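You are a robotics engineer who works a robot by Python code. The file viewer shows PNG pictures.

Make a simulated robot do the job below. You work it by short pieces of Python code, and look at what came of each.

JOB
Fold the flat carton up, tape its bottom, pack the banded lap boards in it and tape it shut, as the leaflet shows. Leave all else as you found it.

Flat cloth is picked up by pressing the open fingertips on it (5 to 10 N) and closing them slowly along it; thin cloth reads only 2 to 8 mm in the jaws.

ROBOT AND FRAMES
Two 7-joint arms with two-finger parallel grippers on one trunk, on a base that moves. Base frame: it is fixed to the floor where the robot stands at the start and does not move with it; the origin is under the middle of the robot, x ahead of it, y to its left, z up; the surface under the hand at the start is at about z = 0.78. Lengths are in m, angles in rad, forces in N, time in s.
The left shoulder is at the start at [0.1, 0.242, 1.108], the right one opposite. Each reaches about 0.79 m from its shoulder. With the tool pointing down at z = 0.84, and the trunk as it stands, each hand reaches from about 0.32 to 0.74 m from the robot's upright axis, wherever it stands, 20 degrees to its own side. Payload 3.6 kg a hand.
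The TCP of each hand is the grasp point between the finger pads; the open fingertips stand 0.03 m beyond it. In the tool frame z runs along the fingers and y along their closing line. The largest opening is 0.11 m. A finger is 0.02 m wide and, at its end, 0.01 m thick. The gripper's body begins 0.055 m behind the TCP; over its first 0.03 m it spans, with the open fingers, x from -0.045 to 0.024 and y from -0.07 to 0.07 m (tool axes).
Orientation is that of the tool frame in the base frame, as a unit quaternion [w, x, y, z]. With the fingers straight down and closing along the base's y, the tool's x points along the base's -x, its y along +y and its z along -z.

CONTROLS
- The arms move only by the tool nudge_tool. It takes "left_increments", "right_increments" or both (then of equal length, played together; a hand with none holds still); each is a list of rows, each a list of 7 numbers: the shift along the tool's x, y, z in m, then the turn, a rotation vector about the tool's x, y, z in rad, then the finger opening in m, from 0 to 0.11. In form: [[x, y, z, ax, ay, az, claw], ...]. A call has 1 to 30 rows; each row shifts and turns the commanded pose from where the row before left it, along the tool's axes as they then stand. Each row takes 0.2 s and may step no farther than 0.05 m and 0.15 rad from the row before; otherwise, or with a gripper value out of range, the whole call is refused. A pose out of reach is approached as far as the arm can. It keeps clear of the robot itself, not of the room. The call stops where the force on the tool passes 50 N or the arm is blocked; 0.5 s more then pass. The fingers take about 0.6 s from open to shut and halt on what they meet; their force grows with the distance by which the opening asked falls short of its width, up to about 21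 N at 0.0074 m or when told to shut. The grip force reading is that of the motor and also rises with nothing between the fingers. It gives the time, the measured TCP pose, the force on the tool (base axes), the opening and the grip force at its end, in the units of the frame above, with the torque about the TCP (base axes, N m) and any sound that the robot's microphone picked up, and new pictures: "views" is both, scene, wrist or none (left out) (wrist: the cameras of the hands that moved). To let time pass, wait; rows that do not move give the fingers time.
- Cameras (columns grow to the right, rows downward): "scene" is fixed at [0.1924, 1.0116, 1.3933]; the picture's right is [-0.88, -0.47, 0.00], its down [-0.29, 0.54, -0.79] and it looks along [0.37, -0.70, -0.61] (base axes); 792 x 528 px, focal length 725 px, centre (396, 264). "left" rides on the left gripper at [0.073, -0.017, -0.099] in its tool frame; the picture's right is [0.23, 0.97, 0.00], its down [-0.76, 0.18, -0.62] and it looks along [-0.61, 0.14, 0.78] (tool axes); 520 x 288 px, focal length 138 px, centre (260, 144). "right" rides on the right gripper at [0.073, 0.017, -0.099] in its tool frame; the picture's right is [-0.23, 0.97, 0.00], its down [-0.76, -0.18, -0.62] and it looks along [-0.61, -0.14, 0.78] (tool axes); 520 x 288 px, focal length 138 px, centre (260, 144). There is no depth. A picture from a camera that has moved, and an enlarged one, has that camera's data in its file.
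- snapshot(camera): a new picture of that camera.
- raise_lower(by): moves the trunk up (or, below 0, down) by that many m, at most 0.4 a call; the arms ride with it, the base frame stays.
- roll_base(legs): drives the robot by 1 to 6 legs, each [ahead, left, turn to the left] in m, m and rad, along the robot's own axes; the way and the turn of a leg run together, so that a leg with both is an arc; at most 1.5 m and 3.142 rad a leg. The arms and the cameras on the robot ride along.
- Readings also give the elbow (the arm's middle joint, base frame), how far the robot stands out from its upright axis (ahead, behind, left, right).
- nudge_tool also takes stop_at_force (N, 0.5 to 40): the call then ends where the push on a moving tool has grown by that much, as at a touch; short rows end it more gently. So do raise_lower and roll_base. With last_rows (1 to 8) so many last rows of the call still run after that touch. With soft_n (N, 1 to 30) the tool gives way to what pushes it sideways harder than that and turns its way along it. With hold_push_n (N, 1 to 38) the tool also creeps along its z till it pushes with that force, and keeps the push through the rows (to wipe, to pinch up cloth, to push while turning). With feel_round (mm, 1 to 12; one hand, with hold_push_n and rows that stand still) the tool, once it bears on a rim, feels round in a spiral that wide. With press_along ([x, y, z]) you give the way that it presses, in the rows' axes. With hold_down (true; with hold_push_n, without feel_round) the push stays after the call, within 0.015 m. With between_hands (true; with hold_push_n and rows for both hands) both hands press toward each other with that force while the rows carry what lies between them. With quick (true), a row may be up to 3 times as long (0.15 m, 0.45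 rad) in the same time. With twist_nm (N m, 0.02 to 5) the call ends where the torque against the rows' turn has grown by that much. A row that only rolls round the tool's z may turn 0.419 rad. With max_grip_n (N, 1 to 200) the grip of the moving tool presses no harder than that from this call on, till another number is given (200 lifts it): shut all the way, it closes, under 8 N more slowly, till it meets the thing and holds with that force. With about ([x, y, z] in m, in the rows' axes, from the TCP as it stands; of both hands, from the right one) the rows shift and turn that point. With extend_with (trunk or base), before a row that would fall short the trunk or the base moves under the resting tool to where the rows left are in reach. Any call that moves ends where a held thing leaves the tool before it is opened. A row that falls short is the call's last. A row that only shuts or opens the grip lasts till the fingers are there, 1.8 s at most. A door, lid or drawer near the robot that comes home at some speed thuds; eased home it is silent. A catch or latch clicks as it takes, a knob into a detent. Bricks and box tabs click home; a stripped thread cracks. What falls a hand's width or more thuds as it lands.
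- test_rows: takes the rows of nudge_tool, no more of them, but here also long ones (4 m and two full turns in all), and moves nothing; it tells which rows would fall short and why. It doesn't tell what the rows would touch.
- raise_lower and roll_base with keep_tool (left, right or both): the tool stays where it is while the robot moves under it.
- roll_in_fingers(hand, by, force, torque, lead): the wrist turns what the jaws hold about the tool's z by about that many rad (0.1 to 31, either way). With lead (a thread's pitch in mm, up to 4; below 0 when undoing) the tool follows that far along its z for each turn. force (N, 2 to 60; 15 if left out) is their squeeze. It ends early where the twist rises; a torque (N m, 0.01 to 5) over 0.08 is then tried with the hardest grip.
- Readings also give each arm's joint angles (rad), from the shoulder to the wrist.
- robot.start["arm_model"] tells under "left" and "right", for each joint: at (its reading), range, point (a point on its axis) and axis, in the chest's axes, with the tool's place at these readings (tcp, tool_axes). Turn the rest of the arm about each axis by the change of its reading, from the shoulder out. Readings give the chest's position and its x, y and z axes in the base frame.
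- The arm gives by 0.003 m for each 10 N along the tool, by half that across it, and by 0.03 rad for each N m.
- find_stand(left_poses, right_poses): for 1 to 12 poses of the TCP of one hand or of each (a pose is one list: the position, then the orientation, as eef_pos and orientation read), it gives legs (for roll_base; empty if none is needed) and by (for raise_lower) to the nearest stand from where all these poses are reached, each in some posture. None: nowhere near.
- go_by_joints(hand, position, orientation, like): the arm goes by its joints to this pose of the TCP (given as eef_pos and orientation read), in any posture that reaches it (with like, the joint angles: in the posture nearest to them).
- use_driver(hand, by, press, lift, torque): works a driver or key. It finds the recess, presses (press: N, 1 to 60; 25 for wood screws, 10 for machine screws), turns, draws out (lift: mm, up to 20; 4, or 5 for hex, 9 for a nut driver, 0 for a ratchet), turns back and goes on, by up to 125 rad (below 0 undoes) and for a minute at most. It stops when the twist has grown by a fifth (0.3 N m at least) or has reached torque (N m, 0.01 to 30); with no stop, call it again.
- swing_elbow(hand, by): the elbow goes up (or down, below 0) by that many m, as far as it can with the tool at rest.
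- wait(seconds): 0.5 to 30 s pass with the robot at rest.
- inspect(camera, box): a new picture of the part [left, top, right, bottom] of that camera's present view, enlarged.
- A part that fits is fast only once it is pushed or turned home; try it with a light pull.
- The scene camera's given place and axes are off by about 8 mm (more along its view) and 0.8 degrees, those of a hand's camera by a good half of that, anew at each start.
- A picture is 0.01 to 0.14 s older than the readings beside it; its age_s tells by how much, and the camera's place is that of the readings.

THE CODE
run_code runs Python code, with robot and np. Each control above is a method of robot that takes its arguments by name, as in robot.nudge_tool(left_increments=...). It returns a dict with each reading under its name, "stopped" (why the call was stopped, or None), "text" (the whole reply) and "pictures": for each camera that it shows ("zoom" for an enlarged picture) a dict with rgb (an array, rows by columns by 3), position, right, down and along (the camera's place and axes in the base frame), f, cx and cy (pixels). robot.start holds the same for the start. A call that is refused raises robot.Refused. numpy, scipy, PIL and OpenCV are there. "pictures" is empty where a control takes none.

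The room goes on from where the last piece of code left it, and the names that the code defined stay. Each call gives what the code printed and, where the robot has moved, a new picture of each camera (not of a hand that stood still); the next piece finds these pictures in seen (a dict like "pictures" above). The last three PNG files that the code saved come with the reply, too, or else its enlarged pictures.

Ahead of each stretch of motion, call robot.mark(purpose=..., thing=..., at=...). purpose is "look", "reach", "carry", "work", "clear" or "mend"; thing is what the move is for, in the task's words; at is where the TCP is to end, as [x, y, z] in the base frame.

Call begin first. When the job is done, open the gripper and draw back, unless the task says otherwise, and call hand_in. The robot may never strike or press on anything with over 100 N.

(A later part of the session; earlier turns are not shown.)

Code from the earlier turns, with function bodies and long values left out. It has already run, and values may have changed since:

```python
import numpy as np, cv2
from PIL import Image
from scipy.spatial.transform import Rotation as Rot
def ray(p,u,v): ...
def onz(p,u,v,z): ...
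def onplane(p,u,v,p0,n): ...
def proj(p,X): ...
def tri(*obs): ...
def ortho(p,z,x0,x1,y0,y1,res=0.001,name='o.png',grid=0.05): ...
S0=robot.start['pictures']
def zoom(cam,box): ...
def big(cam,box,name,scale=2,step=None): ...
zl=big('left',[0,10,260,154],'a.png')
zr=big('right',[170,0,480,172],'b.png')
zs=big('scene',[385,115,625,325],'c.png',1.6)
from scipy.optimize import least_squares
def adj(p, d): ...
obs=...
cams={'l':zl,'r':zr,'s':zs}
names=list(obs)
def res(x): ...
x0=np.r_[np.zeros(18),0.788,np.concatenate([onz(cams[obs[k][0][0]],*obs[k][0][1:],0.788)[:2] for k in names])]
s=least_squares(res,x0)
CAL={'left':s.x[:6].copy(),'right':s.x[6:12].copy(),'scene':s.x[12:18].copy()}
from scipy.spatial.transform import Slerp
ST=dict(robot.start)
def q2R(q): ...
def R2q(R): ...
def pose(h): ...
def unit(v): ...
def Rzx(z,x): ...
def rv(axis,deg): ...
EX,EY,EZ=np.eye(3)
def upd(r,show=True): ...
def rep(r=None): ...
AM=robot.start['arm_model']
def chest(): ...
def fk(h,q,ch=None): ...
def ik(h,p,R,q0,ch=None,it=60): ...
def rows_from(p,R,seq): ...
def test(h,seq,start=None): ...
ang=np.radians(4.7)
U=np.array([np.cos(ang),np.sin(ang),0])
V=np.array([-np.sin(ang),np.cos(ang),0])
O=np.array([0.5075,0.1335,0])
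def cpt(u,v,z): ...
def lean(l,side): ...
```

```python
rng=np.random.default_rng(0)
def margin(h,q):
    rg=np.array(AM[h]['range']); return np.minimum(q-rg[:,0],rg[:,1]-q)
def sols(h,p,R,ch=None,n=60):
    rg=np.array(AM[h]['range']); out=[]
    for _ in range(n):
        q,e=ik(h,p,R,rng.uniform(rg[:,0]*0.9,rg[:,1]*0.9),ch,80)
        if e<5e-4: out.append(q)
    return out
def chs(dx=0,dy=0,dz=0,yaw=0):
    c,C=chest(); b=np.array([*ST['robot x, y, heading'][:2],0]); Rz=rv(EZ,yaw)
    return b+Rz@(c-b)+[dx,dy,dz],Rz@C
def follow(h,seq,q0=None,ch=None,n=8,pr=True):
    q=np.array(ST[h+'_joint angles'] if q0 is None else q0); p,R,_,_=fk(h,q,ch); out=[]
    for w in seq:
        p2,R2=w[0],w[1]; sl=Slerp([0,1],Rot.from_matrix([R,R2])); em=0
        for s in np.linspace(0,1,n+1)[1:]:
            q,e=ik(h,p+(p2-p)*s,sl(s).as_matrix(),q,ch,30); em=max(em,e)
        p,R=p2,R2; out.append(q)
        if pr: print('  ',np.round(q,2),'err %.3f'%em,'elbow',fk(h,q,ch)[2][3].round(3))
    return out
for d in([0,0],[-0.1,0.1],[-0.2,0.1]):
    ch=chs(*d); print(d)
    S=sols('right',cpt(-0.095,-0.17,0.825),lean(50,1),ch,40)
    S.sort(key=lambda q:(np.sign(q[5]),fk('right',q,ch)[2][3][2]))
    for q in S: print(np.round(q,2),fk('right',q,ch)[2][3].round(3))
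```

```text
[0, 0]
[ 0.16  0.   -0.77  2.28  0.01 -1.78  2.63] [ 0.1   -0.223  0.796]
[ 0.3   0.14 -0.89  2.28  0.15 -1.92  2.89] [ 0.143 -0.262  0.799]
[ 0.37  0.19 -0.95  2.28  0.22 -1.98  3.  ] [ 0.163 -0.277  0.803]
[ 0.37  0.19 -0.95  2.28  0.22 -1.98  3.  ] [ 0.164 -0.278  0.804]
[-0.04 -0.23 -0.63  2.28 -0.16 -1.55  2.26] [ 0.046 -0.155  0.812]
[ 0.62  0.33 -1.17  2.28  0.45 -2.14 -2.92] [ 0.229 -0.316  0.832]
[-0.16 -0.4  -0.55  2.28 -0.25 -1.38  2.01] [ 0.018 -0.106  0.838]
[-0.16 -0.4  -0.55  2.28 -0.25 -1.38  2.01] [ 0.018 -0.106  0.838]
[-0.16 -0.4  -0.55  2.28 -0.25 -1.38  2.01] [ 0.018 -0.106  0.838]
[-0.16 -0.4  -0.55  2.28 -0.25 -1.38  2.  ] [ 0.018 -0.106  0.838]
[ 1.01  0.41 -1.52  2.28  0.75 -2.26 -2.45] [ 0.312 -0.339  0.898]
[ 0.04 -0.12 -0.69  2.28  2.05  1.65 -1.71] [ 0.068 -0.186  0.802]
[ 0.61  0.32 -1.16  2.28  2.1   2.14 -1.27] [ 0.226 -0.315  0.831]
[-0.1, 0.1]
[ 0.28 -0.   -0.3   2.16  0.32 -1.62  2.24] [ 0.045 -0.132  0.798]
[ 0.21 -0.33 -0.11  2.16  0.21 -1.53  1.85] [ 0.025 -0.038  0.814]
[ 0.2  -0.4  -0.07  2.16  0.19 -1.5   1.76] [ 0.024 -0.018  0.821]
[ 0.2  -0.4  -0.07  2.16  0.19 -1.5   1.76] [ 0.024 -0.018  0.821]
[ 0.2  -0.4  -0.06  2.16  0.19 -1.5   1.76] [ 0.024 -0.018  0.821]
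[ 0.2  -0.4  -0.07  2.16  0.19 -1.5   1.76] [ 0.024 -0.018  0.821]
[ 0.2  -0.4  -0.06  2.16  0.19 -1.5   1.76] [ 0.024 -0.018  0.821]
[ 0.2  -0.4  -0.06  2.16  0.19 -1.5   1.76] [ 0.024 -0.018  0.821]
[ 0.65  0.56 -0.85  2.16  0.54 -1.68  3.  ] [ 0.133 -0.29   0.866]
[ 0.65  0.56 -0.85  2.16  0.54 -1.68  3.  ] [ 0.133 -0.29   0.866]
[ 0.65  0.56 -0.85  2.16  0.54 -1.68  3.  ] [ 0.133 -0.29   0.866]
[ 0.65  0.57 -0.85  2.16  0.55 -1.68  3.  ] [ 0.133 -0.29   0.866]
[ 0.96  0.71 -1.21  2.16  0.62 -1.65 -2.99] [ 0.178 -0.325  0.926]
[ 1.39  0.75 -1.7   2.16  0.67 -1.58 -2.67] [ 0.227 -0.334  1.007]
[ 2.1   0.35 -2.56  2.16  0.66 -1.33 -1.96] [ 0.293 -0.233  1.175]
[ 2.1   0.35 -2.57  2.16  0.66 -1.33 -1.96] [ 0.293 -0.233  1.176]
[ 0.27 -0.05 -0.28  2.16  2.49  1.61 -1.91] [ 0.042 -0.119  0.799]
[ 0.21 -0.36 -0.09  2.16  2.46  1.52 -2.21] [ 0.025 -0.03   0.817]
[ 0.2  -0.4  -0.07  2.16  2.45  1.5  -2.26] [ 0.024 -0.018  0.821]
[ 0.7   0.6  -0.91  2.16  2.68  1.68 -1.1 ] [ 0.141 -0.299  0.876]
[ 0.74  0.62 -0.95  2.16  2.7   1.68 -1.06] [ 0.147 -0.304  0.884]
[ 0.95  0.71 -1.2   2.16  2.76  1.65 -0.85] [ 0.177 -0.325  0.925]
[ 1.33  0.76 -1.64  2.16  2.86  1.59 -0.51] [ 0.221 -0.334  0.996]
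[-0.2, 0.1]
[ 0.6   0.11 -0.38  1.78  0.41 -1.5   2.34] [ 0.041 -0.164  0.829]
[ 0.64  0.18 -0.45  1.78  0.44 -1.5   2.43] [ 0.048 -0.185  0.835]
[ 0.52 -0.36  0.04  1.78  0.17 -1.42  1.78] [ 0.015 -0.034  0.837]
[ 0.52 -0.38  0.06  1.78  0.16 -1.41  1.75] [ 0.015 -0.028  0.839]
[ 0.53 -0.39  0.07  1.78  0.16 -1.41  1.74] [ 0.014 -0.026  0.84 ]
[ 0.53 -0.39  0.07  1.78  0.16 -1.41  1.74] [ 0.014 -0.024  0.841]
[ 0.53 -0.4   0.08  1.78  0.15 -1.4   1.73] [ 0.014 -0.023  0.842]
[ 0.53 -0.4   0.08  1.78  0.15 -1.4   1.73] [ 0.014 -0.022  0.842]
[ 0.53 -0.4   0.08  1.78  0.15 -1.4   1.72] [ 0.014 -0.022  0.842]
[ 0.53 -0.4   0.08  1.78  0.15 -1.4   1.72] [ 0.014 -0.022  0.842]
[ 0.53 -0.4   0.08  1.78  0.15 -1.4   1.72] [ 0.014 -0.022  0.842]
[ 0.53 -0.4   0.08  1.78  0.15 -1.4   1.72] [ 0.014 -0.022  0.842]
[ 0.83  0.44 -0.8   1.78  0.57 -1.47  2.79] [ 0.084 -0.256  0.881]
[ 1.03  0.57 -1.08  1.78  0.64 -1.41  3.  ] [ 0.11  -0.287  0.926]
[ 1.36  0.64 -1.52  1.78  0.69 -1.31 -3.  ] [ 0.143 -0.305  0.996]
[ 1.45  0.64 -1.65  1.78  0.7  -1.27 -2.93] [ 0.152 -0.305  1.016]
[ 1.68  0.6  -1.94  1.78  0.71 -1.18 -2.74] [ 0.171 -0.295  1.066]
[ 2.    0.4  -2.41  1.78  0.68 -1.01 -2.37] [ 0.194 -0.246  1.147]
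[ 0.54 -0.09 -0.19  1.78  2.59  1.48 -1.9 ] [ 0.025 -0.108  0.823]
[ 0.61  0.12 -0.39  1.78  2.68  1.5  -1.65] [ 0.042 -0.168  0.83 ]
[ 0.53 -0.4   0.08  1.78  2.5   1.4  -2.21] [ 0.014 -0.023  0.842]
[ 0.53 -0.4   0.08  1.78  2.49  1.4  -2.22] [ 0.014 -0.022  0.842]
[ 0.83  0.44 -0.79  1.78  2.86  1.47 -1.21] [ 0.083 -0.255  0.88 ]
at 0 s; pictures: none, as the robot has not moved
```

```python
def RL(l,s,side,U_=None,V_=None):
    U_=U if U_ is None else U_; V_=V if V_ is None else V_
    l,s=np.radians([l,s]); d=-EZ*np.cos(l)+U_*np.sin(l)
    return Rzx(d*np.cos(s)+V_*np.sin(s),side*V_)
for sh in([0,0,0],[0.06,-0.08,0]):
  sh=np.array(sh)
  for sg in(15,30):
    seq=[(cpt(-0.12,-0.16,0.87)+sh,RL(12,0,1),.06),(cpt(-0.12,-0.16,0.817)+sh,RL(12,0,1),.06),(cpt(-0.095,-0.16,0.825)+sh,RL(45,sg,1),.0),(cpt(-0.07,-0.16,1.0)+sh,RL(-15,sg,1),.0),(cpt(0.05,-0.06,1.03)+sh,RL(-15,sg,1),.0),(cpt(0.03,0.0,1.03)+sh,RL(-15,sg,1),.0)]
    print(sh,sg); test('right',seq); follow('right',seq)
    for side in(-1,1):
        seq=[(cpt(0,0.06,0.82)+sh,Rzx(-EZ,-U),.11),(cpt(-0.1,0.06,0.95)+sh,Rzx(-EZ,-U),.11),(cpt(-0.13,0.0,1.08)+sh,RL(25,-sg,side),.05),(cpt(-0.1,-0.02,1.0)+sh,RL(25,-sg,side),.0),(cpt(-0.16,-0.1,1.03)+sh,RL(10,-sg,side),.0)]
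        test('left',seq); follow('left',seq)
```

```text
0.324  1.086]
   [ 1.64  0.35 -1.79  2.11 -2.59  1.75 -0.36] err 0.000 elbow [ 0.399 -0.322  1.054]
   [ 2.36 -0.33 -2.57  2.32 -2.86  1.2   1.18] err 0.055 elbow [ 0.359 -0.126  1.244]
   [ 2.43  0.28 -2.19  1.7  -0.92  1.3  -1.06] err 0.025 elbow [ 0.357 -0.306  1.277]
   [ 2.18 -0.25 -2.21  0.61 -1.    1.9  -1.53] err 0.000 elbow [ 0.382 -0.141  1.204]
   [ 2.1  -0.4  -2.    0.43 -1.25  2.   -1.48] err 0.000 elbow [ 0.369 -0.095  1.18 ]
left left hand would fall short: row 3, 4, 5 (row 3: joint 1, 7 at its end (1 is at the shoulder); short by 0.026 m and 0.279 rad; the last pose is in reach with the trunk moved by 0.25 m; with extend_with the robot looks for a place from which the rows are in reach)
   [ 1.    0.56 -0.81  1.81  1.94 -2.49  1.94] err 0.000 elbow [0.308 0.39  0.926]
   [ 1.46  0.8  -1.07  2.26  2.51 -2.47  2.44] err 0.000 elbow [0.328 0.448 1.044]
   [ 2.97  0.6  -2.4   2.47  2.29 -0.79  3.  ] err 0.080 elbow [0.225 0.402 1.347]
   [ 2.97  0.11 -2.57  2.44  2.12 -0.16  3.  ] err 0.084 elbow [0.245 0.259 1.386]
   [ 2.97  0.14 -2.31  2.3   2.66 -0.55  3.  ] err 0.067 elbow [0.24  0.264 1.388]
left left hand would fall short: row 5 (row 5: the arm would meet the other arm; short by 0.039 m and 0.105 rad; the last pose is in reach with the trunk moved by 0.05 m; with extend_with the robot looks for a place from which the rows are in reach)
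   [ 1.    0.56 -0.81  1.81  1.94 -2.49  1.94] err 0.000 elbow [0.308 0.39  0.926]
   [ 1.46  0.8  -1.07  2.26  2.51 -2.47  2.44] err 0.000 elbow [0.328 0.448 1.044]
   [ 1.62  0.56 -0.74  2.48  2.74 -2.76  1.38] err 0.000 elbow [0.375 0.39  1.082]
   [ 1.27  0.49 -0.78  2.47  2.39 -2.84  1.24] err 0.000 elbow [0.358 0.371 0.984]
   [ 1.51  0.21 -0.92  2.3   2.66 -2.78  1.6 ] err 0.000 elbow [0.403 0.284 1.038]
[0 0 0] 30
right right hand would fall short: row 3, 4 (row 3: joint 5 at its end (1 is at the shoulder); short by 0.012 m and 0.384 rad; another posture of the arm reaches the last pose; with extend_with the robot looks for a place from which the rows are in reach)
   [ 1.73  0.36 -1.7   2.16 -2.49  1.83 -0.4 ] err 0.000 elbow [ 0.402 -0.324  1.086]
   [ 1.64  0.35 -1.79  2.11 -2.59  1.75 -0.36] err 0.000 elbow [ 0.399 -0.322  1.054]
   [ 1.22  0.78 -1.6   2.32 -2.86  1.05 -0.4 ] err 0.074 elbow [ 0.304 -0.439  0.975]
   [ 1.8   0.56 -1.41  1.79 -1.58  1.59 -0.83] err 0.031 elbow [ 0.381 -0.382  1.113]
   [ 1.91  0.01 -1.49  0.9  -1.55  1.79 -1.23] err 0.000 elbow [ 0.411 -0.217  1.148]
   [ 1.91 -0.12 -1.47  0.85 -1.56  1.73 -1.13] err 0.000 elbow [ 0.405 -0.176  1.147]
left left hand would fall short: row 3, 4, 5 (row 3: joint 1, 4, 7 at its end (1 is at the shoulder); short by 0.012 m and 0.14 rad; the last pose is in reach with the trunk moved by 0.1 m; with extend_with the robot looks for a place from which the rows are in reach)
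   [ 1.    0.56 -0.81  1.81  1.94 -2.49  1.94] err 0.000 elbow [0.308 0.39  0.926]
   [ 1.46  0.8  -1.07  2.26  2.51 -2.47  2.44] err 0.000 elbow [0.328 0.448 1.044]
   [ 2.97  0.87 -2.38  2.51  2.12 -0.72  3.  ] err 0.034 elbow [0.204 0.468 1.299]
   [ 2.97  0.47 -2.57  2.46  1.8  -0.17  3.  ] err 0.058 elbow [0.234 0.368 1.362]
   [ 2.97  0.29 -2.37  2.42  2.4  -0.26  3.  ] err 0.051 elbow [0.238 0.312 1.381]
left left hand would fall short: row 3, 4, 5 (row 3: joint 4 at its end (1 is at the shoulder); short by 0.052 m and 0.646 rad; the last pose is in reach with the trunk moved by 0.05 m; with extend_with the robot looks for a place from which the rows are in reach)
   [ 1.    0.56 -0.81  1.81  1.94 -2.49  1.94] err 0.000 elbow [0.308 0.39  0.926]
   [ 1.46  0.8  -1.07  2.26  2.51 -2.47  2.44] err 0.000 elbow [0.328 0.448 1.044]
   [ 1.31  0.49 -0.4   2.51  2.66 -2.74  1.19] err 0.009 elbow [0.361 0.38  1.002]
   [ 0.93  0.35 -0.4   2.51  2.29 -2.83  0.92] err 0.009 elbow [0.313 0.339 0.899]
   [ 1.24  0.19 -0.69  2.42  2.49 -2.77  1.43] err 0.001 elbow [0.376 0.283 0.965]
[ 0.06 -0.08  0.  ] 15
right right hand would fall short: row 3, 5, 6 (row 3: joint 5 at its end (1 is at the shoulder); short by 0.009 m and 0.227 rad; the last pose is in reach with the trunk moved by -0.05 m; with extend_with the robot looks for a place from which the rows are in reach)
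   [ 1.75  0.63 -1.7   2.11 -2.42  1.71 -0.66] err 0.000 elbow [ 0.37  -0.402  1.091]
   [ 1.64  0.61 -1.75  2.06 -2.51  1.63 -0.62] err 0.000 elbow [ 0.368 -0.398  1.06 ]
   [ 1.81  0.77 -2.12  2.26 -2.86  1.18 -0.08] err 0.069 elbow [ 0.342 -0.441  1.097]
   [ 2.2   0.51 -1.95  1.53 -1.35  1.68 -1.26] err 0.007 elbow [ 0.368 -0.369  1.21 ]
   [ 2.02 -0.24 -2.11  0.19 -1.43  2.26 -1.96] err 0.007 elbow [ 0.394 -0.143  1.16 ]
   [ 2.02 -0.34 -2.01  0.19 -1.46  2.22 -1.83] err 0.007 elbow [ 0.382 -0.112  1.16 ]
left left hand would fall short: row 3, 4, 5 (row 3: the arm would meet the other arm; short by 0.105 m and 1.134 rad; the last pose is in reach with the trunk moved by -0.15 m; with extend_with the robot looks for a place from which the rows are in reach)
   [ 1.07  0.2  -0.72  1.44  1.75 -2.59  1.87] err 0.000 elbow [0.347 0.284 0.919]
   [ 1.49  0.47 -1.1   1.94  2.47 -2.58  2.5 ] err 0.000 elbow [0.381 0.361 1.033]
   [ 2.97  0.2  -2.39  2.17  2.43 -0.6   3.  ] err 0.044 elbow [0.241 0.284 1.386]
   [ 2.97 -0.12 -2.57  2.13  2.32 -0.2   3.  ] err 0.041 elbow [0.243 0.188 1.383]
   [ 2.88 -0.07 -2.27  1.92  2.78 -0.67  3.  ] err 0.000 elbow [0.263 0.197 1.373]
left left hand would fall short: row 3, 4, 5 (row 3: the arm would meet the other arm; short by 0.105 m and 1.204 rad; the last pose is in reach with the trunk moved by -0.15 m; with extend_with the robot looks for a place from which the rows are in reach)
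   [ 1.07  0.2  -0.72  1.44  1.75 -2.59  1.87] err 0.000 elbow [0.347 0.284 0.919]
   [ 1.49  0.47 -1.1   1.94  2.47 -2.58  2.5 ] err 0.000 elbow [0.381 0.361 1.033]
   [ 1.6   0.29 -0.86  2.18  2.52 -2.84  1.32] err 0.000 elbow [0.404 0.309 1.069]
   [ 1.28  0.2  -0.84  2.14  2.14 -2.85  1.09] err 0.000 elbow [0.38  0.283 0.972]
   [ 1.48 -0.03 -0.93  1.92  2.45 -2.84  1.41] err 0.000 elbow [0.402 0.21  1.027]
[ 0.06 -0.08  0.  ] 30
right every row is in reach
   [ 1.75  0.63 -1.7   2.11 -2.42  1.71 -0.66] err 0.000 elbow [ 0.37  -0.402  1.091]
   [ 1.64  0.61 -1.75  2.06 -2.51  1.63 -0.62] err 0.000 elbow [ 0.368 -0.398  1.06 ]
   [ 0.88  0.91 -1.14  2.2  -2.86  0.91 -0.78] err 0.001 elbow [ 0.24  -0.472  0.948]
   [ 1.78  0.66 -1.39  1.58 -1.62  1.81 -1.21] err 0.000 elbow [ 0.365 -0.41   1.11 ]
   [ 1.93 -0.01 -1.54  0.5  -1.64  2.06 -1.69] err 0.000 elbow [ 0.41  -0.209  1.15 ]
   [ 1.91 -0.07 -1.48  0.61 -1.63  1.95 -1.49] err 0.000 elbow [ 0.408 -0.192  1.148]
left left hand would fall short: row 3, 4, 5 (row 3: the arm would meet the other arm; short by 0.097 m and 1.03 rad; the last pose is in reach with the trunk moved by -0.15 m; with extend_with the robot looks for a place from which the rows are in reach)
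   [ 1.07  0.2  -0.72  1.44  1.75 -2.59  1.87] err 0.000 elbow [0.347 0.284 0.919]
   [ 1.49  0.47 -1.1   1.94  2.47 -2.58  2.5 ] err 0.000 elbow [0.381 0.361 1.033]
   [ 2.97  0.38 -2.42  2.26  2.19 -0.37  3.  ] err 0.014 elbow [0.236 0.34  1.373]
   [ 2.89  0.06 -2.57  2.22  2.86  0.09  2.13] err 0.027 elbow [0.266 0.246 1.375]
   [ 2.87  0.03 -2.34  2.06  2.86 -0.3   2.65] err 0.011 elbow [0.268 0.229 1.373]
left left hand would fall short: row 3, 4, 5 (row 3: the arm would meet the other arm; short by 0.103 m and 1.257 rad; the last pose is in reach with the trunk moved by -0.15 m; with extend_with the robot looks for a place from which the rows are in reach)
   [ 1.07  0.2  -0.72  1.44  1.75 -2.59  1.87] err 0.000 elbow [0.347 0.284 0.919]
   [ 1.49  0.47 -1.1   1.94  2.47 -2.58  2.5 ] err 0.000 elbow [0.381 0.361 1.033]
   [ 1.32  0.21 -0.57  2.27  2.38 -2.84  1.12] err 0.000 elbow [0.386 0.293 0.99 ]
   [ 0.97  0.04 -0.51  2.22  1.97 -2.86  0.74] err 0.000 elbow [0.331 0.24  0.896]
   [ 1.21 -0.08 -0.71  2.06  2.24 -2.84  1.23] err 0.000 elbow [0.371 0.199 0.955]
at 0 s; pictures: scene
```

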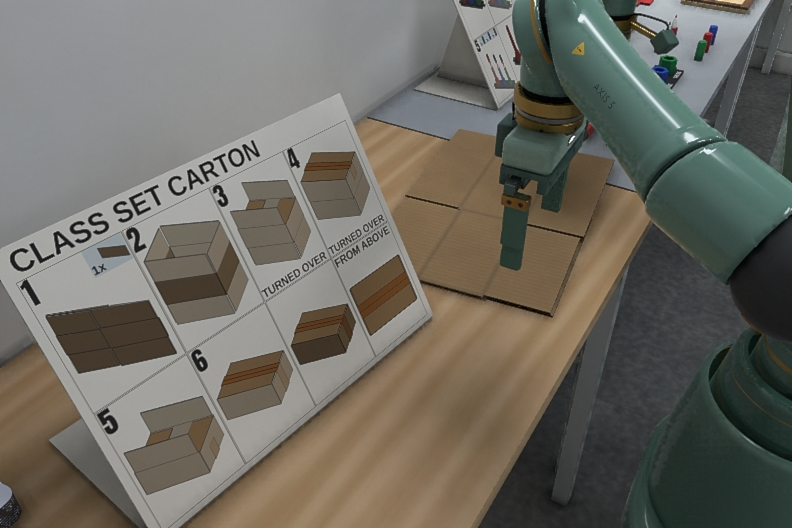

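```python
def test2(seqL,seqR):
    a={}
    if seqL: a['left_increments']=rows_from(*pose('left'),seqL)
    if seqR: a['right_increments']=rows_from(*pose('right'),seqR)
    r=robot.test_rows(**a); print(r['text']); return r
def inw(deg,xs,side):  # side=+1: left hand leaning in (points to -y)
    a=np.radians(deg); return Rzx([0,-side*np.sin(a),-np.cos(a)],[xs,0,0])
RD=Rzx(-EZ,-EX)
for sg in (0,15):
    R_=[(cpt(-0.12,-0.13,0.87),RL(12,0,1),.06),(cpt(-0.12,-0.13,0.817),RL(12,0,1),.06),(cpt(-0.078,-0.13,0.835),RL(30,sg,1),.0),(cpt(-0.06,-0.11,0.95),rv(EZ,-30)@RL(-10,sg,1),.0),
    (np.array([0.42,0.08,1.0]),inw(30,1,-1),0),(np.array([0.42,0.08,1.0]),inw(30,1,-1),0),(np.array([0.486,0.01,1.025]),inw(15,1,-1),0),(np.array([0.54,0.03,1.025]),inw(15,1,-1),0)]
    L_=[(cpt(0,0.08,0.88),Rzx(-EZ,-U),.11),(cpt(0,0.08,0.82),Rzx(-EZ,-U),.11),(cpt(0,0.08,0.82),Rzx(-EZ,-U),.11),(np.array([0.38,0.36,1.05]),RD,.11),
    (np.array([0.53,0.19,1.08]),inw(30,-1,1),0),(np.array([0.53,0.135,1.0]),inw(30,-1,1),0),(np.array([0.416,0.22,1.025]),inw(15,-1,1),0),(np.array([0.37,0.2,1.025]),inw(15,-1,1),0)]
    test2(L_,R_)
follow('right',R_);print();follow('left',L_)
# leaflet corners
sc=adj(S0['scene'],CAL['scene']); rc=adj(S0['right'],CAL['right']); lc=adj(S0['left'],CAL['left'])
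print('leaflet foot right',onz(sc,432,318,0.78),onz(rc,474,80,0.78),onz(lc,240,125,0.78))
print('leaflet foot left',onz(sc,160,540,0.78))
n=unit(np.cross(onz(sc,432,318,0.78)-onz(sc,178,524,0.78),EZ)); print(n)
for tilt in (10,15,20,25):
    nn=n*np.cos(np.radians(tilt))*np.sign(-n[0])+EZ*np.sin(np.radians(tilt))
    print(tilt,onplane(sc,340,94,onz(sc,432,318,0.78),nn),onplane(sc,0,248,onz(sc,432,318,0.78),nn))
```

```text
every row is in reach
every row is in reach
   [ 1.73  0.26 -1.7   2.09 -2.48  1.84 -0.38] err 0.000 elbow [ 0.409 -0.293  1.085]
   [ 1.63  0.25 -1.78  2.04 -2.58  1.76 -0.34] err 0.000 elbow [ 0.405 -0.291  1.053]
   [ 1.7   0.39 -1.89  2.17 -2.85  1.42 -0.12] err 0.000 elbow [ 0.397 -0.335  1.07 ]
   [ 1.48  0.27 -1.13  1.81 -2.41  2.05 -0.35] err 0.000 elbow [ 0.397 -0.3    1.025]
   [ 1.32  0.06 -0.89  1.91 -2.68  2.2   0.78] err 0.000 elbow [ 0.388 -0.238  0.983]
   [ 1.32  0.06 -0.89  1.91 -2.68  2.2   0.78] err 0.000 elbow [ 0.388 -0.238  0.983]
   [ 1.59  0.19 -0.99  1.67 -2.58  2.38  0.5 ] err 0.000 elbow [ 0.409 -0.277  1.062]
   [ 1.65  0.09 -1.02  1.37 -2.58  2.29  0.37] err 0.000 elbow [ 0.413 -0.245  1.079]

   [ 1.16  0.67 -0.85  1.87  2.2  -2.57  2.07] err 0.000 elbow [0.321 0.417 0.971]
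   [ 0.95  0.58 -0.73  1.83  1.96 -2.55  1.92] err 0.000 elbow [0.297 0.397 0.919]
   [ 0.95  0.58 -0.73  1.83  1.96 -2.55  1.92] err 0.000 elbow [0.297 0.397 0.919]
   [ 1.94  1.38 -1.24  2.18  2.86 -2.51  1.85] err 0.000 elbow [0.185 0.543 1.13 ]
   [ 1.59  0.73 -0.8   1.64  2.6  -2.25  1.77] err 0.000 elbow [0.346 0.434 1.078]
   [ 1.37  0.61 -0.77  1.73  2.31 -2.12  1.73] err 0.000 elbow [0.352 0.404 1.017]
   [ 1.53  1.   -0.89  2.17  2.63 -2.24  1.99] err 0.000 elbow [0.286 0.492 1.078]
   [ 1.56  1.02 -0.89  2.34  2.64 -2.16  2.11] err 0.000 elbow [0.283 0.495 1.083]
leaflet foot right [0.4876 0.3712 0.78  ] [0.4912 0.3895 0.78  ] [0.4915 0.3701 0.78  ]
leaflet foot left [0.5749 0.7737 0.78  ]
[-0.9767  0.2148  0.    ]
10 [0.562  0.4465 1.1003] [0.635  0.7777 1.1009]
15 [0.5812 0.4169 1.0845] [0.6581 0.7656 1.0852]
20 [0.5994 0.3889 1.0695] [0.68   0.7541 1.0702]
25 [0.6169 0.3619 1.0551] [0.7011 0.7431 1.0558]
at 0 s; pictures: scene
```

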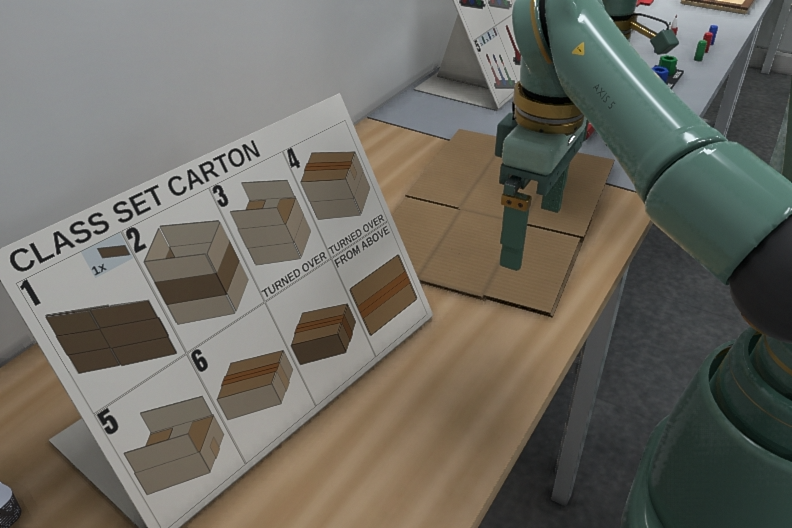

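```python
GAP={'left':0.11,'right':0.11}; CMD={}
def interp(ws,s):
    i=min(int(s),len(ws)-2); f=s-i; a,b=ws[i],ws[i+1]
    return (np.array(a[0])+(np.array(b[0])-np.array(a[0]))*f, a[1]@Rot.from_rotvec(Rot.from_matrix(a[1].T@b[1]).as_rotvec()*f).as_matrix(), a[2]+(b[2]-a[2])*f)
def smooth_at(ws,s,bl):
    k=int(round(s))
    if bl>0 and 0<k<len(ws)-1 and abs(s-k)<bl:
        t=(s-(k-bl))/(2*bl); A=interp(ws,k-bl);B=ws[k];C=interp(ws,k+bl)
        return interp([interp([A,B],t),interp([B,C],t)],t)
    return interp(ws,s)
def plan(paths,v=0.04,w=0.13,bl=0.35,ease=True,starts=None):
    W={h:[(*(starts or {}).get(h,pose(h)),GAP[h])]+[(np.array(x[0],float),x[1],x[2] if len(x)>2 and x[2] is not None else None) for x in ws] for h,ws in paths.items()}
    for h in W:
        for i in range(1,len(W[h])):
            if W[h][i][2] is None: W[h][i]=(W[h][i][0],W[h][i][1],W[h][i-1][2])
    n=len(next(iter(W.values())))-1; ss=np.linspace(0,n,max(24*n,60)+1)
    D={h:[smooth_at(W[h],s,bl) for s in ss] for h in W}
    c=np.zeros(len(ss))
    for i in range(1,len(ss)):
        c[i]=c[i-1]+1e-9+max(max(np.linalg.norm(D[h][i][0]-D[h][i-1][0])/v,Rot.from_matrix(D[h][i-1][1].T@D[h][i][1]).magnitude()/w) for h in W)
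    T=c[-1]
    if ease and T>2.2:
        N=int(np.ceil(T+1.2)); wt=np.ones(N); wt[0]=0.55; wt[-1]=0.35
        if N>5: wt[-2]=0.8; 
        while T/wt.sum()>1.0: wt=np.insert(wt,1,1.0)
    else: wt=np.ones(max(1,int(np.ceil(T))))
    tt=np.cumsum(wt)/wt.sum()*T; sq=np.interp(tt,c,ss); sq[-1]=n
    return {h:[smooth_at(W[h],s,bl) for s in sq] for h in W},{h:W[h][0][:2] for h in W}
def run(seqs,starts,views='none',check=True,show=True,**kw):
    rows={h:rows_from(*starts[h],seqs[h]) for h in seqs}; N=len(next(iter(rows.values())))
    nch=int(np.ceil(N/30)); step=int(np.ceil(N/nch))
    for i in range(0,N,step):
        a={h+'_increments':rows[h][i:i+step] for h in rows}
        if check:
            t=robot.test_rows(**a)['text']
            if 'every row is in reach' not in t: print('NOT RUN (from row %d):'%i,t); return None
        r=robot.nudge_tool(**a,views=views,**kw); upd(r,False)
        for h in rows:
            GAP[h]=rows[h][min(i+step,N)-1][6]; CMD[h]=seqs[h][min(i+step,N)-1][:2]
        if r['stopped']:
            for h in rows: CMD[h]=pose(h)
            break
    if show:
        rep(r)
        for h in rows: print('   err',h,((pose(h)[0]-seqs[h][-1][0])*1000).round(1),'mm',np.degrees(Rot.from_matrix(pose(h)[1]@seqs[h][-1][1].T).as_rotvec()).round(1),'deg; rows',N)
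    return r
def go(left=None,right=None,v=0.04,w=0.13,bl=0.35,ease=True,cmd=False,hold=0,**kw):
    paths={h:x for h,x in(('left',left),('right',right)) if x}
    seqs,starts=plan(paths,v,w,bl,ease,{h:CMD[h] for h in paths} if cmd else None)
    for h in seqs: seqs[h]+= [seqs[h][-1]]*hold
    return run(seqs,starts,**kw)
def tcp_for(pt,R,off): return np.array(pt)-R@np.array(off)
RP=RL(12,0,1); print(RP)
# near finger is on the tool's -y or +y side?
sy=-np.sign(RP[:,1]@U); print('near finger on tool y sign',sy)
G0=0.06
pR=tcp_for(cpt(-0.1405-0.012,-0.13,0.805),RP,[0,sy*G0/2,0.03])
RH=Rzx(-EZ,-U); pL=cpt(0,0.08,0.835)
robot.mark(purpose='reach',thing='flat carton',at=list(map(float,pR)))
r=go(left=[(cpt(-0.03,0.12,0.92),RH,.11),(pL,RH,.11)],right=[(pR+[0,0,0.06],RL(10,0,1),G0),(pR,RP,G0)])
print(r['text'] if r else None)
```

```text
[[-0.0819  0.9749  0.2072]
 [ 0.9966  0.0801  0.017 ]
 [ 0.      0.2079 -0.9781]]
near finger on tool y sign -1.0
t 4.3 stopped: None
  left [0.4968 0.2139 0.8352] z [-0.002 -0.002 -1.   ] x [-0.997 -0.078  0.002] F [0.7, -0.3, 0.5] T [0.0, 0.0, 0.01] gap 0.11 0.0 q [ 1.09  0.68 -0.89  1.85  1.99 -2.38  1.89]
  right [ 0.3859 -0.0065  0.8376] z [ 0.209  0.018 -0.978] x [-0.081  0.997  0.001] F [0.4, 0.0, 0.2] T [-0.01, -0.01, -0.03] gap 0.0597 0.1 q [ 1.68  0.24 -1.76  2.1  -2.55  1.8  -0.31]
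  * left joints allow a turn about the tool's z of [5.061, -1.222]
  * right joints allow a turn about the tool's z of [3.491, -3.142]
   err left [-4.1  0.7  0.2] mm [-0.1  0.1 -0.2] deg; rows 15
   err right [-3.3  0.2 -3. ] mm [ 0.1 -0.1 -0. ] deg; rows 15
time_s: 4.3
left_eef_pos: [0.4968, 0.2139, 0.8352]
left_orientation: [-0.001, -0.039, 0.999, -0.001]
left_force: [0.7, -0.3, 0.5]
left_ft_torque: [0.0, 0.0, 0.01]
left_finger_gap: 0.11
left_finger_force: 0.0
left_joint angles: [1.086, 0.679, -0.892, 1.854, 1.988, -2.379, 1.892]
left_elbow: [0.3065, 0.4208, 0.9529]
right_eef_pos: [0.3859, -0.0065, 0.8376]
right_orientation: [0.071, 0.674, 0.731, 0.078]
right_force: [0.4, 0.0, 0.2]
right_ft_torque: [-0.01, -0.01, -0.03]
right_finger_gap: 0.0597
right_finger_force: 0.1
right_joint angles: [1.682, 0.244, -1.759, 2.101, -2.546, 1.801, -0.311]
right_elbow: [0.4069, -0.2951, 1.0647]
left joints allow a turn about the tool's z of: [5.061, -1.222]
right joints allow a turn about the tool's z of: [3.491, -3.142]
trunk travel left (down, up): [-0.225, 0.538]
robot x, y, heading: [0.0012, -0.0018, -0.001]
stands out: [0.553, 0.274, 0.497, 0.354]
chest position: [0.0819, 0.0002, 1.1126]
chest axes: [[0.9747, 0.0, -0.2233], [0.0, 1.0, -0.0001], [0.2233, 0.0001, 0.9747]]
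at 4 s; pictures: scene, right, left
```

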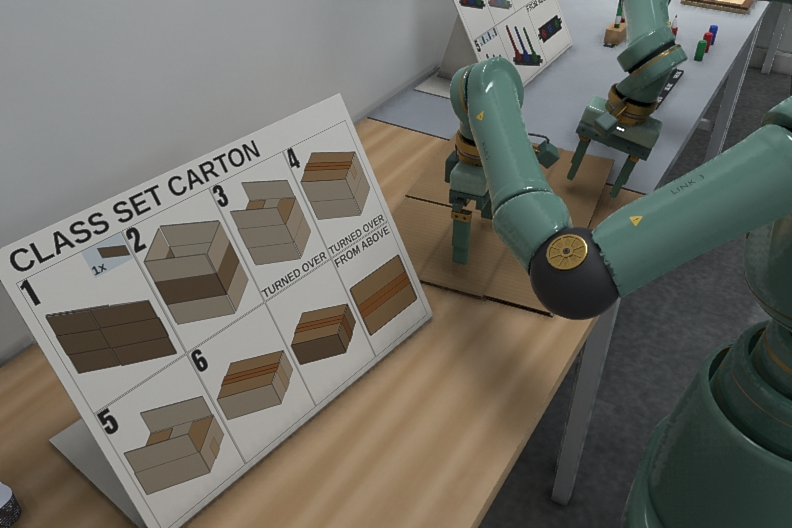

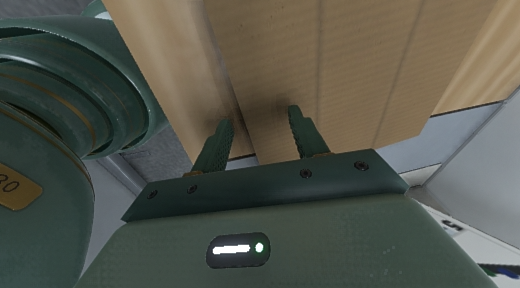

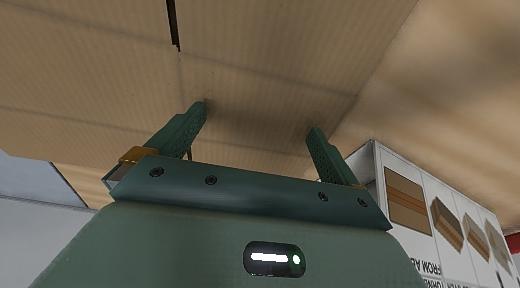

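```python
def cam(name,box=None):
    p=zoom(name,box) if box else robot.snapshot(camera=name)['pictures'][name]
    return adj(p,CAL[name])
def draw(p,segs,name,scale=2,pts=()):
    im=cv2.resize(np.ascontiguousarray(p['rgb']),None,fx=scale,fy=scale,interpolation=cv2.INTER_CUBIC)
    for sg in segs:
        sg=np.array(sg,float); P=np.concatenate([np.linspace(sg[i],sg[i+1],12) for i in range(len(sg)-1)])
        ok=(P-p['position'])@p['along']>0.01; uv=proj(p,P)*scale
        for a,b,o1,o2 in zip(uv[:-1],uv[1:],ok[:-1],ok[1:]):
            if o1 and o2 and np.abs(np.r_[a,b]).max()<1e5: cv2.line(im,tuple(map(int,np.round(a))),tuple(map(int,np.round(b))),(0,255,255),1,cv2.LINE_AA)
    for X in pts:
        a=proj(p,X)*scale; cv2.circle(im,tuple(map(int,np.round(a))),3,(255,0,255),1)
    Image.fromarray(im).save(name)
    q=dict(p); q['rgb']=im; q['f']=p['f']*scale; q['cx']=p['cx']*scale; q['cy']=p['cy']*scale; return q
def tips(h):
    p,R=pose(h); g=ST[h+'_finger_gap']/2
    return [[p+R@np.array(a) for a in([-.01,s*g,.03],[.01,s*g,.03],[.01,s*(g+.01),.03],[-.01,s*(g+.01),.03],[-.01,s*g,.03])] for s in(1,-1)]
robot.mark(purpose='work',thing='flat carton (hold it down)',at=[0.497,0.214,0.818])
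r=upd(robot.nudge_tool(left_increments=[[0,0,0.008,0,0,0,.11],[0,0,0.003,0,0,0,.11]]+[[0,0,0,0,0,0,.11]]*5,hold_push_n=16,hold_down=True,views='none'))
z=cam('right',[150,40,350,170])
draw(z,[[cpt(-0.1405,0,0.788),cpt(-0.1405,-0.257,0.788)],[cpt(-0.0505,0,0.788),cpt(-0.0505,-0.257,0.788)]]+tips('right'),'a.png')
```

```text
t 6.0 stopped: None
  left [0.4976 0.2141 0.8211] z [ 0.003 -0.03  -1.   ] x [-0.997 -0.078 -0.001] F [-2.4, 3.1, 16.8] T [-0.88, 0.01, -0.18] gap 0.1088 0.0 q [ 1.02  0.67 -0.85  1.84  1.91 -2.33  1.81]
  right [ 0.3856 -0.0056  0.839 ] z [ 0.21   0.02  -0.977] x [-0.081  0.997  0.003] F [0.3, -0.3, -0.3] T [-0.01, 0.01, -0.01] gap 0.0597 0.0 q [ 1.68  0.24 -1.76  2.1  -2.55  1.8  -0.31]
  * left_mean force [-2.5, 3.1, 16.37]
  * left_still pressing with 16
  * right_mean force [-0.02, 0.1, 0.16]
  * left joints allow a turn about the tool's z of [5.061, -1.222]
at 6 s; pictures: scene, left, a.png
```

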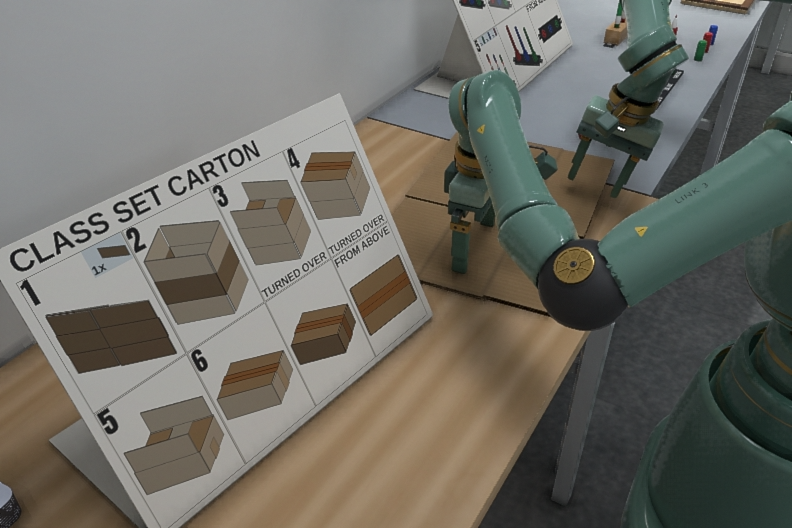

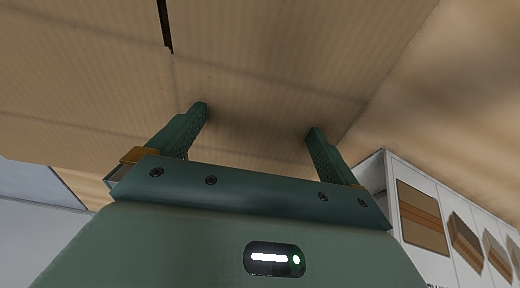

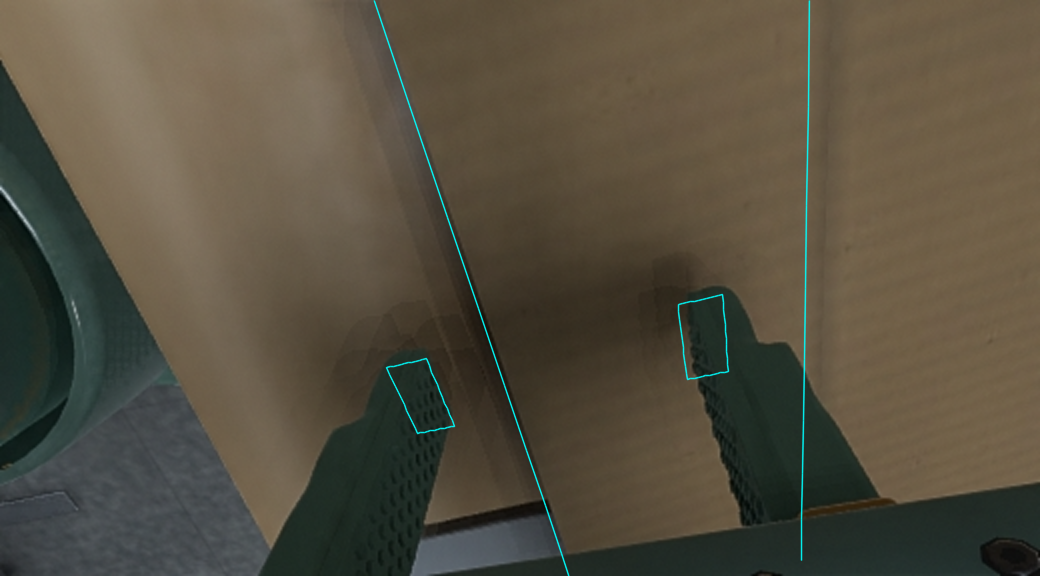

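```python
def cco(X): d=np.array(X)-O; return np.array([d@U,d@V,d[2]])
def padtip(h='right',s=-1):
    p,R=pose(h); return p+R@np.array([0,s*ST[h+'_finger_gap']/2,0.03])
print(cco(padtip()))
p1=tcp_for(cpt(-0.147,-0.13,0.7855),RP,[0,-G0/2,0.03])
robot.mark(purpose='reach',thing='upper long flap of the carton',at=list(map(float,p1+U*0.008)))
go(right=[(p1,RP,G0)],v=0.012)
print(cco(padtip()))
r=go(right=[(pose('right')[0]+U*0.014,RP,G0)],v=0.0015,ease=False,stop_at_force=2.5)
print(cco(padtip()))
z=cam('right',[170,70,310,170])
draw(z,[],'a.png')
```

```text
[-0.1557 -0.1285  0.8034]
t 6.9 stopped: None
  left [0.4977 0.2141 0.821 ] z [ 0.003 -0.03  -1.   ] x [-0.997 -0.078 -0.001] F [-4.3, 4.0, 16.9] T [-0.88, 0.01, -0.13] gap 0.1088 0.2 q [ 1.02  0.67 -0.85  1.84  1.91 -2.33  1.81]
  right [ 0.3975 -0.0064  0.8205] z [ 0.202  0.011 -0.979] x [-0.079  0.997 -0.005] F [0.0, 0.1, -0.1] T [-0.04, 0.01, -0.03] gap 0.0597 0.1 q [ 1.65  0.25 -1.78  2.05 -2.56  1.76 -0.33]
  * left_still pressing with 16
  * right joints allow a turn about the tool's z of [3.491, -3.316]
   err right [ 2.8 -0.2 -0.6] mm [-0.3  0.3 -0.2] deg; rows 2
[-0.1443 -0.1305  0.7851]
t 8.9 stopped: stopped in row 8 (right hand): the force on the tool changed by as much as was asked; the commanded pose now lies on the row's line, as far along as the tool got
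  left [0.4978 0.214  0.821 ] z [ 0.003 -0.03  -1.   ] x [-0.997 -0.078 -0.001] F [-2.3, 5.0, 16.6] T [-0.9, -0.01, -0.14] gap 0.1093 0.2 q [ 1.02  0.67 -0.85  1.84  1.91 -2.33  1.81]
  right [ 0.4025 -0.0045  0.8217] z [ 0.209  0.015 -0.978] x [-0.078  0.997 -0.001] F [-0.3, -0.6, -0.4] T [0.02, 0.0, 0.02] gap 0.06 1.1 q [ 1.66  0.25 -1.78  2.03 -2.55  1.75 -0.35]
  * left_still pressing with 16
  * right joints allow a turn about the tool's z of [3.665, -3.142]
  * stopped in row 8 (right hand) the force on the tool changed by as much as was asked; the commanded pose now lies on the row's line, as far along as the tool got
   err right [-9.   0.8  1.2] mm [-0.1 -0.1 -0.2] deg; rows 10
[-0.139  -0.1289  0.7861]
at 9 s; pictures: scene, right, a.png
```

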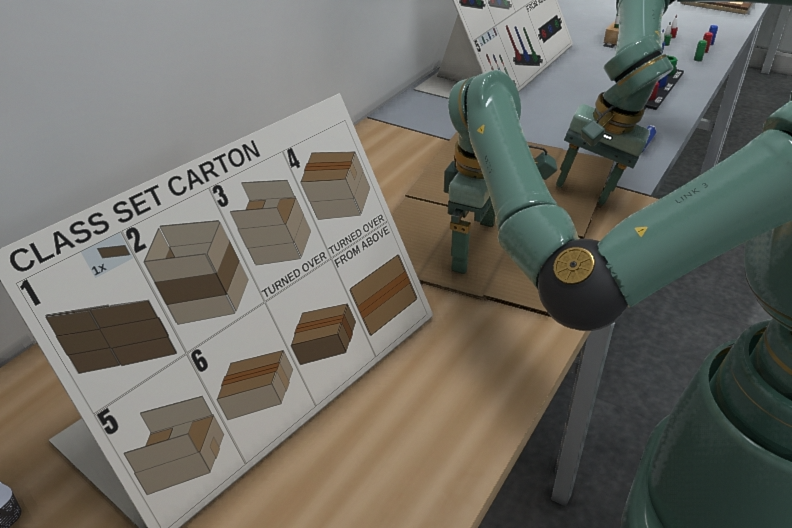

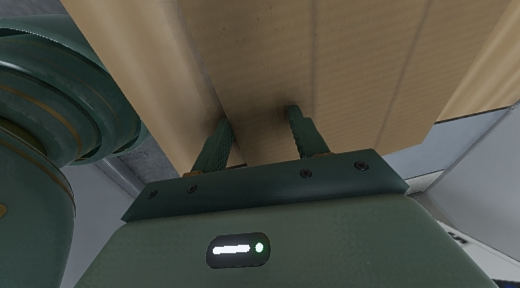

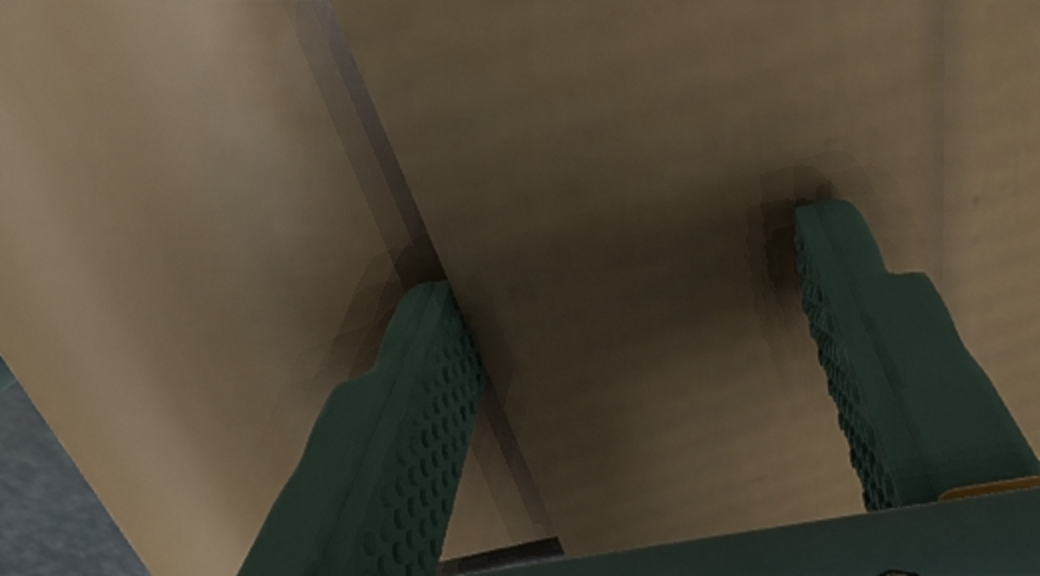

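```python
t0=cco(padtip()); HU=t0[0]+0.089; 
def arc_pose(phi,lam,deep=0.0,g=G0,sg=0):
    a=np.radians(phi); R=RL(lam,sg,1)
    pt=cpt(HU-0.089*np.cos(a),-0.129,t0[2]+0.089*np.sin(a))
    return (tcp_for(pt,R,[0,-g/2,0.03-deep]),R,g)
seq=[arc_pose(0,12)]*2+[arc_pose(ph,12+ph*0.35) for ph in (1,2.5,5,8,12,16,20,24)]
robot.mark(purpose='work',thing='upper long flap of the carton (peel it up)',at=list(map(float,seq[-1][0])))
r=run({'right':seq},{'right':pose('right')},hold_push_n=3,press_along=[0,1,0])
print(cco(padtip()))
z=cam('scene',[520,100,700,240]); draw(z,[],'a.png',1)
```

```text
t 11.4 stopped: None
  left [0.4981 0.2138 0.821 ] z [ 0.009 -0.03  -1.   ] x [-0.996 -0.084 -0.007] F [0.2, 2.5, 15.7] T [-0.85, -0.12, 0.01] gap 0.1095 0.0 q [ 1.02  0.67 -0.85  1.84  1.91 -2.32  1.82]
  right [ 0.4037 -0.0057  0.8598] z [ 0.351  0.034 -0.936] x [-0.092  0.996  0.002] F [0.2, -0.4, 0.8] T [-0.03, 0.01, -0.02] gap 0.0601 0.0 q [ 1.76  0.24 -1.79  2.15 -2.64  1.82 -0.26]
  * left_still pressing with 16
  * right joints allow a turn about the tool's z of [3.491, -3.665]
   err right [-1.1 -1.3 -1.1] mm [ 0.1 -0.2  0.6] deg; rows 10
[-0.1324 -0.1303  0.8211]
at 11 s; pictures: scene, right, a.png
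```

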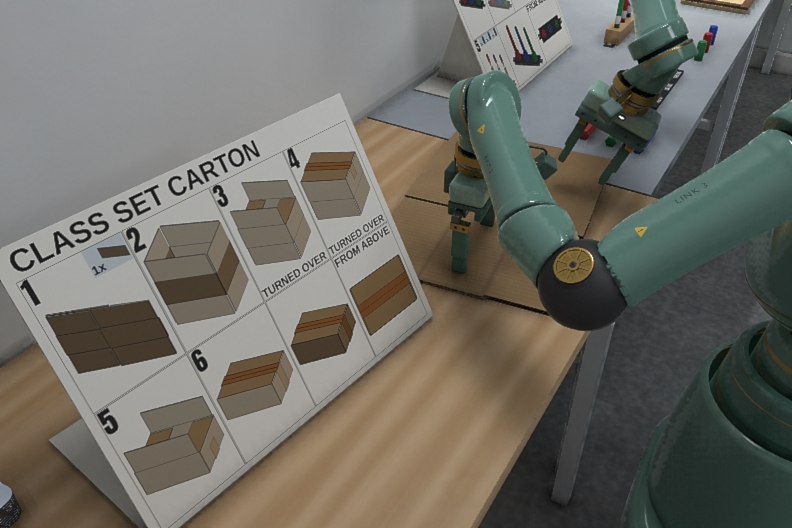

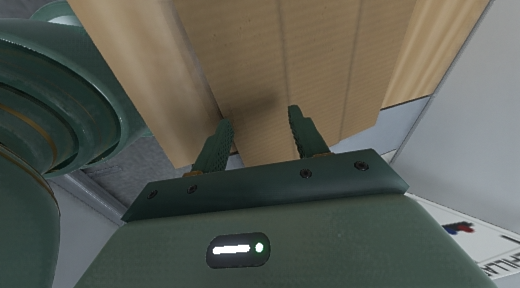

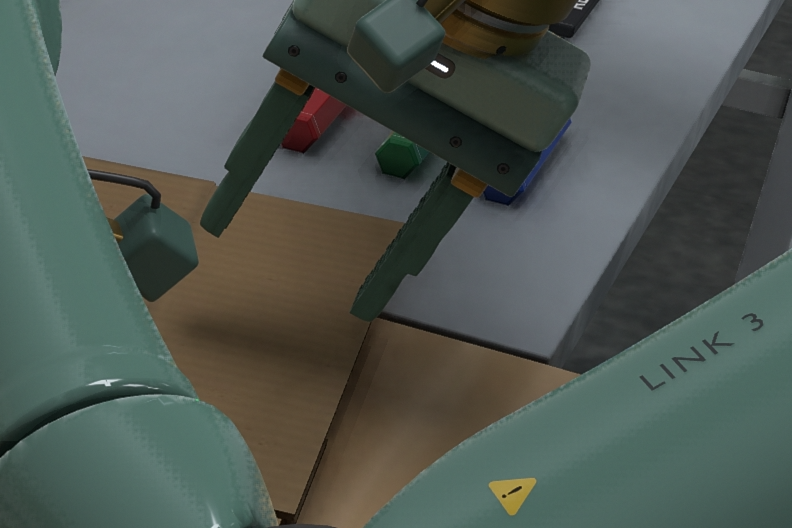

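```python
def flat_lines(z=0.79):
    L=[[cpt(-0.1405,0,z),cpt(-0.1405,-0.255,z),cpt(0.1405,-0.255,z),cpt(0.1405,0.18,z),cpt(-0.1405,0.18,z),cpt(-0.1405,0,z),cpt(0.1405,0,z)],[cpt(-0.05,0.18,z),cpt(-0.05,-0.257,z)],[cpt(0.05,0.18,z),cpt(0.05,-0.257,z)]]
    return L
z=cam('right',[150,0,470,180]); zr=draw(z,flat_lines()+tips('right'),'a.png')
z=cam('scene',[385,115,645,325]); zs=draw(z,flat_lines(),'b.png',1.5)
z=cam('left',[0,0,420,220]); zl=draw(z,flat_lines()+tips('left'),'c.png')
```

```text
at 11 s; pictures: a.png, b.png, c.png
```

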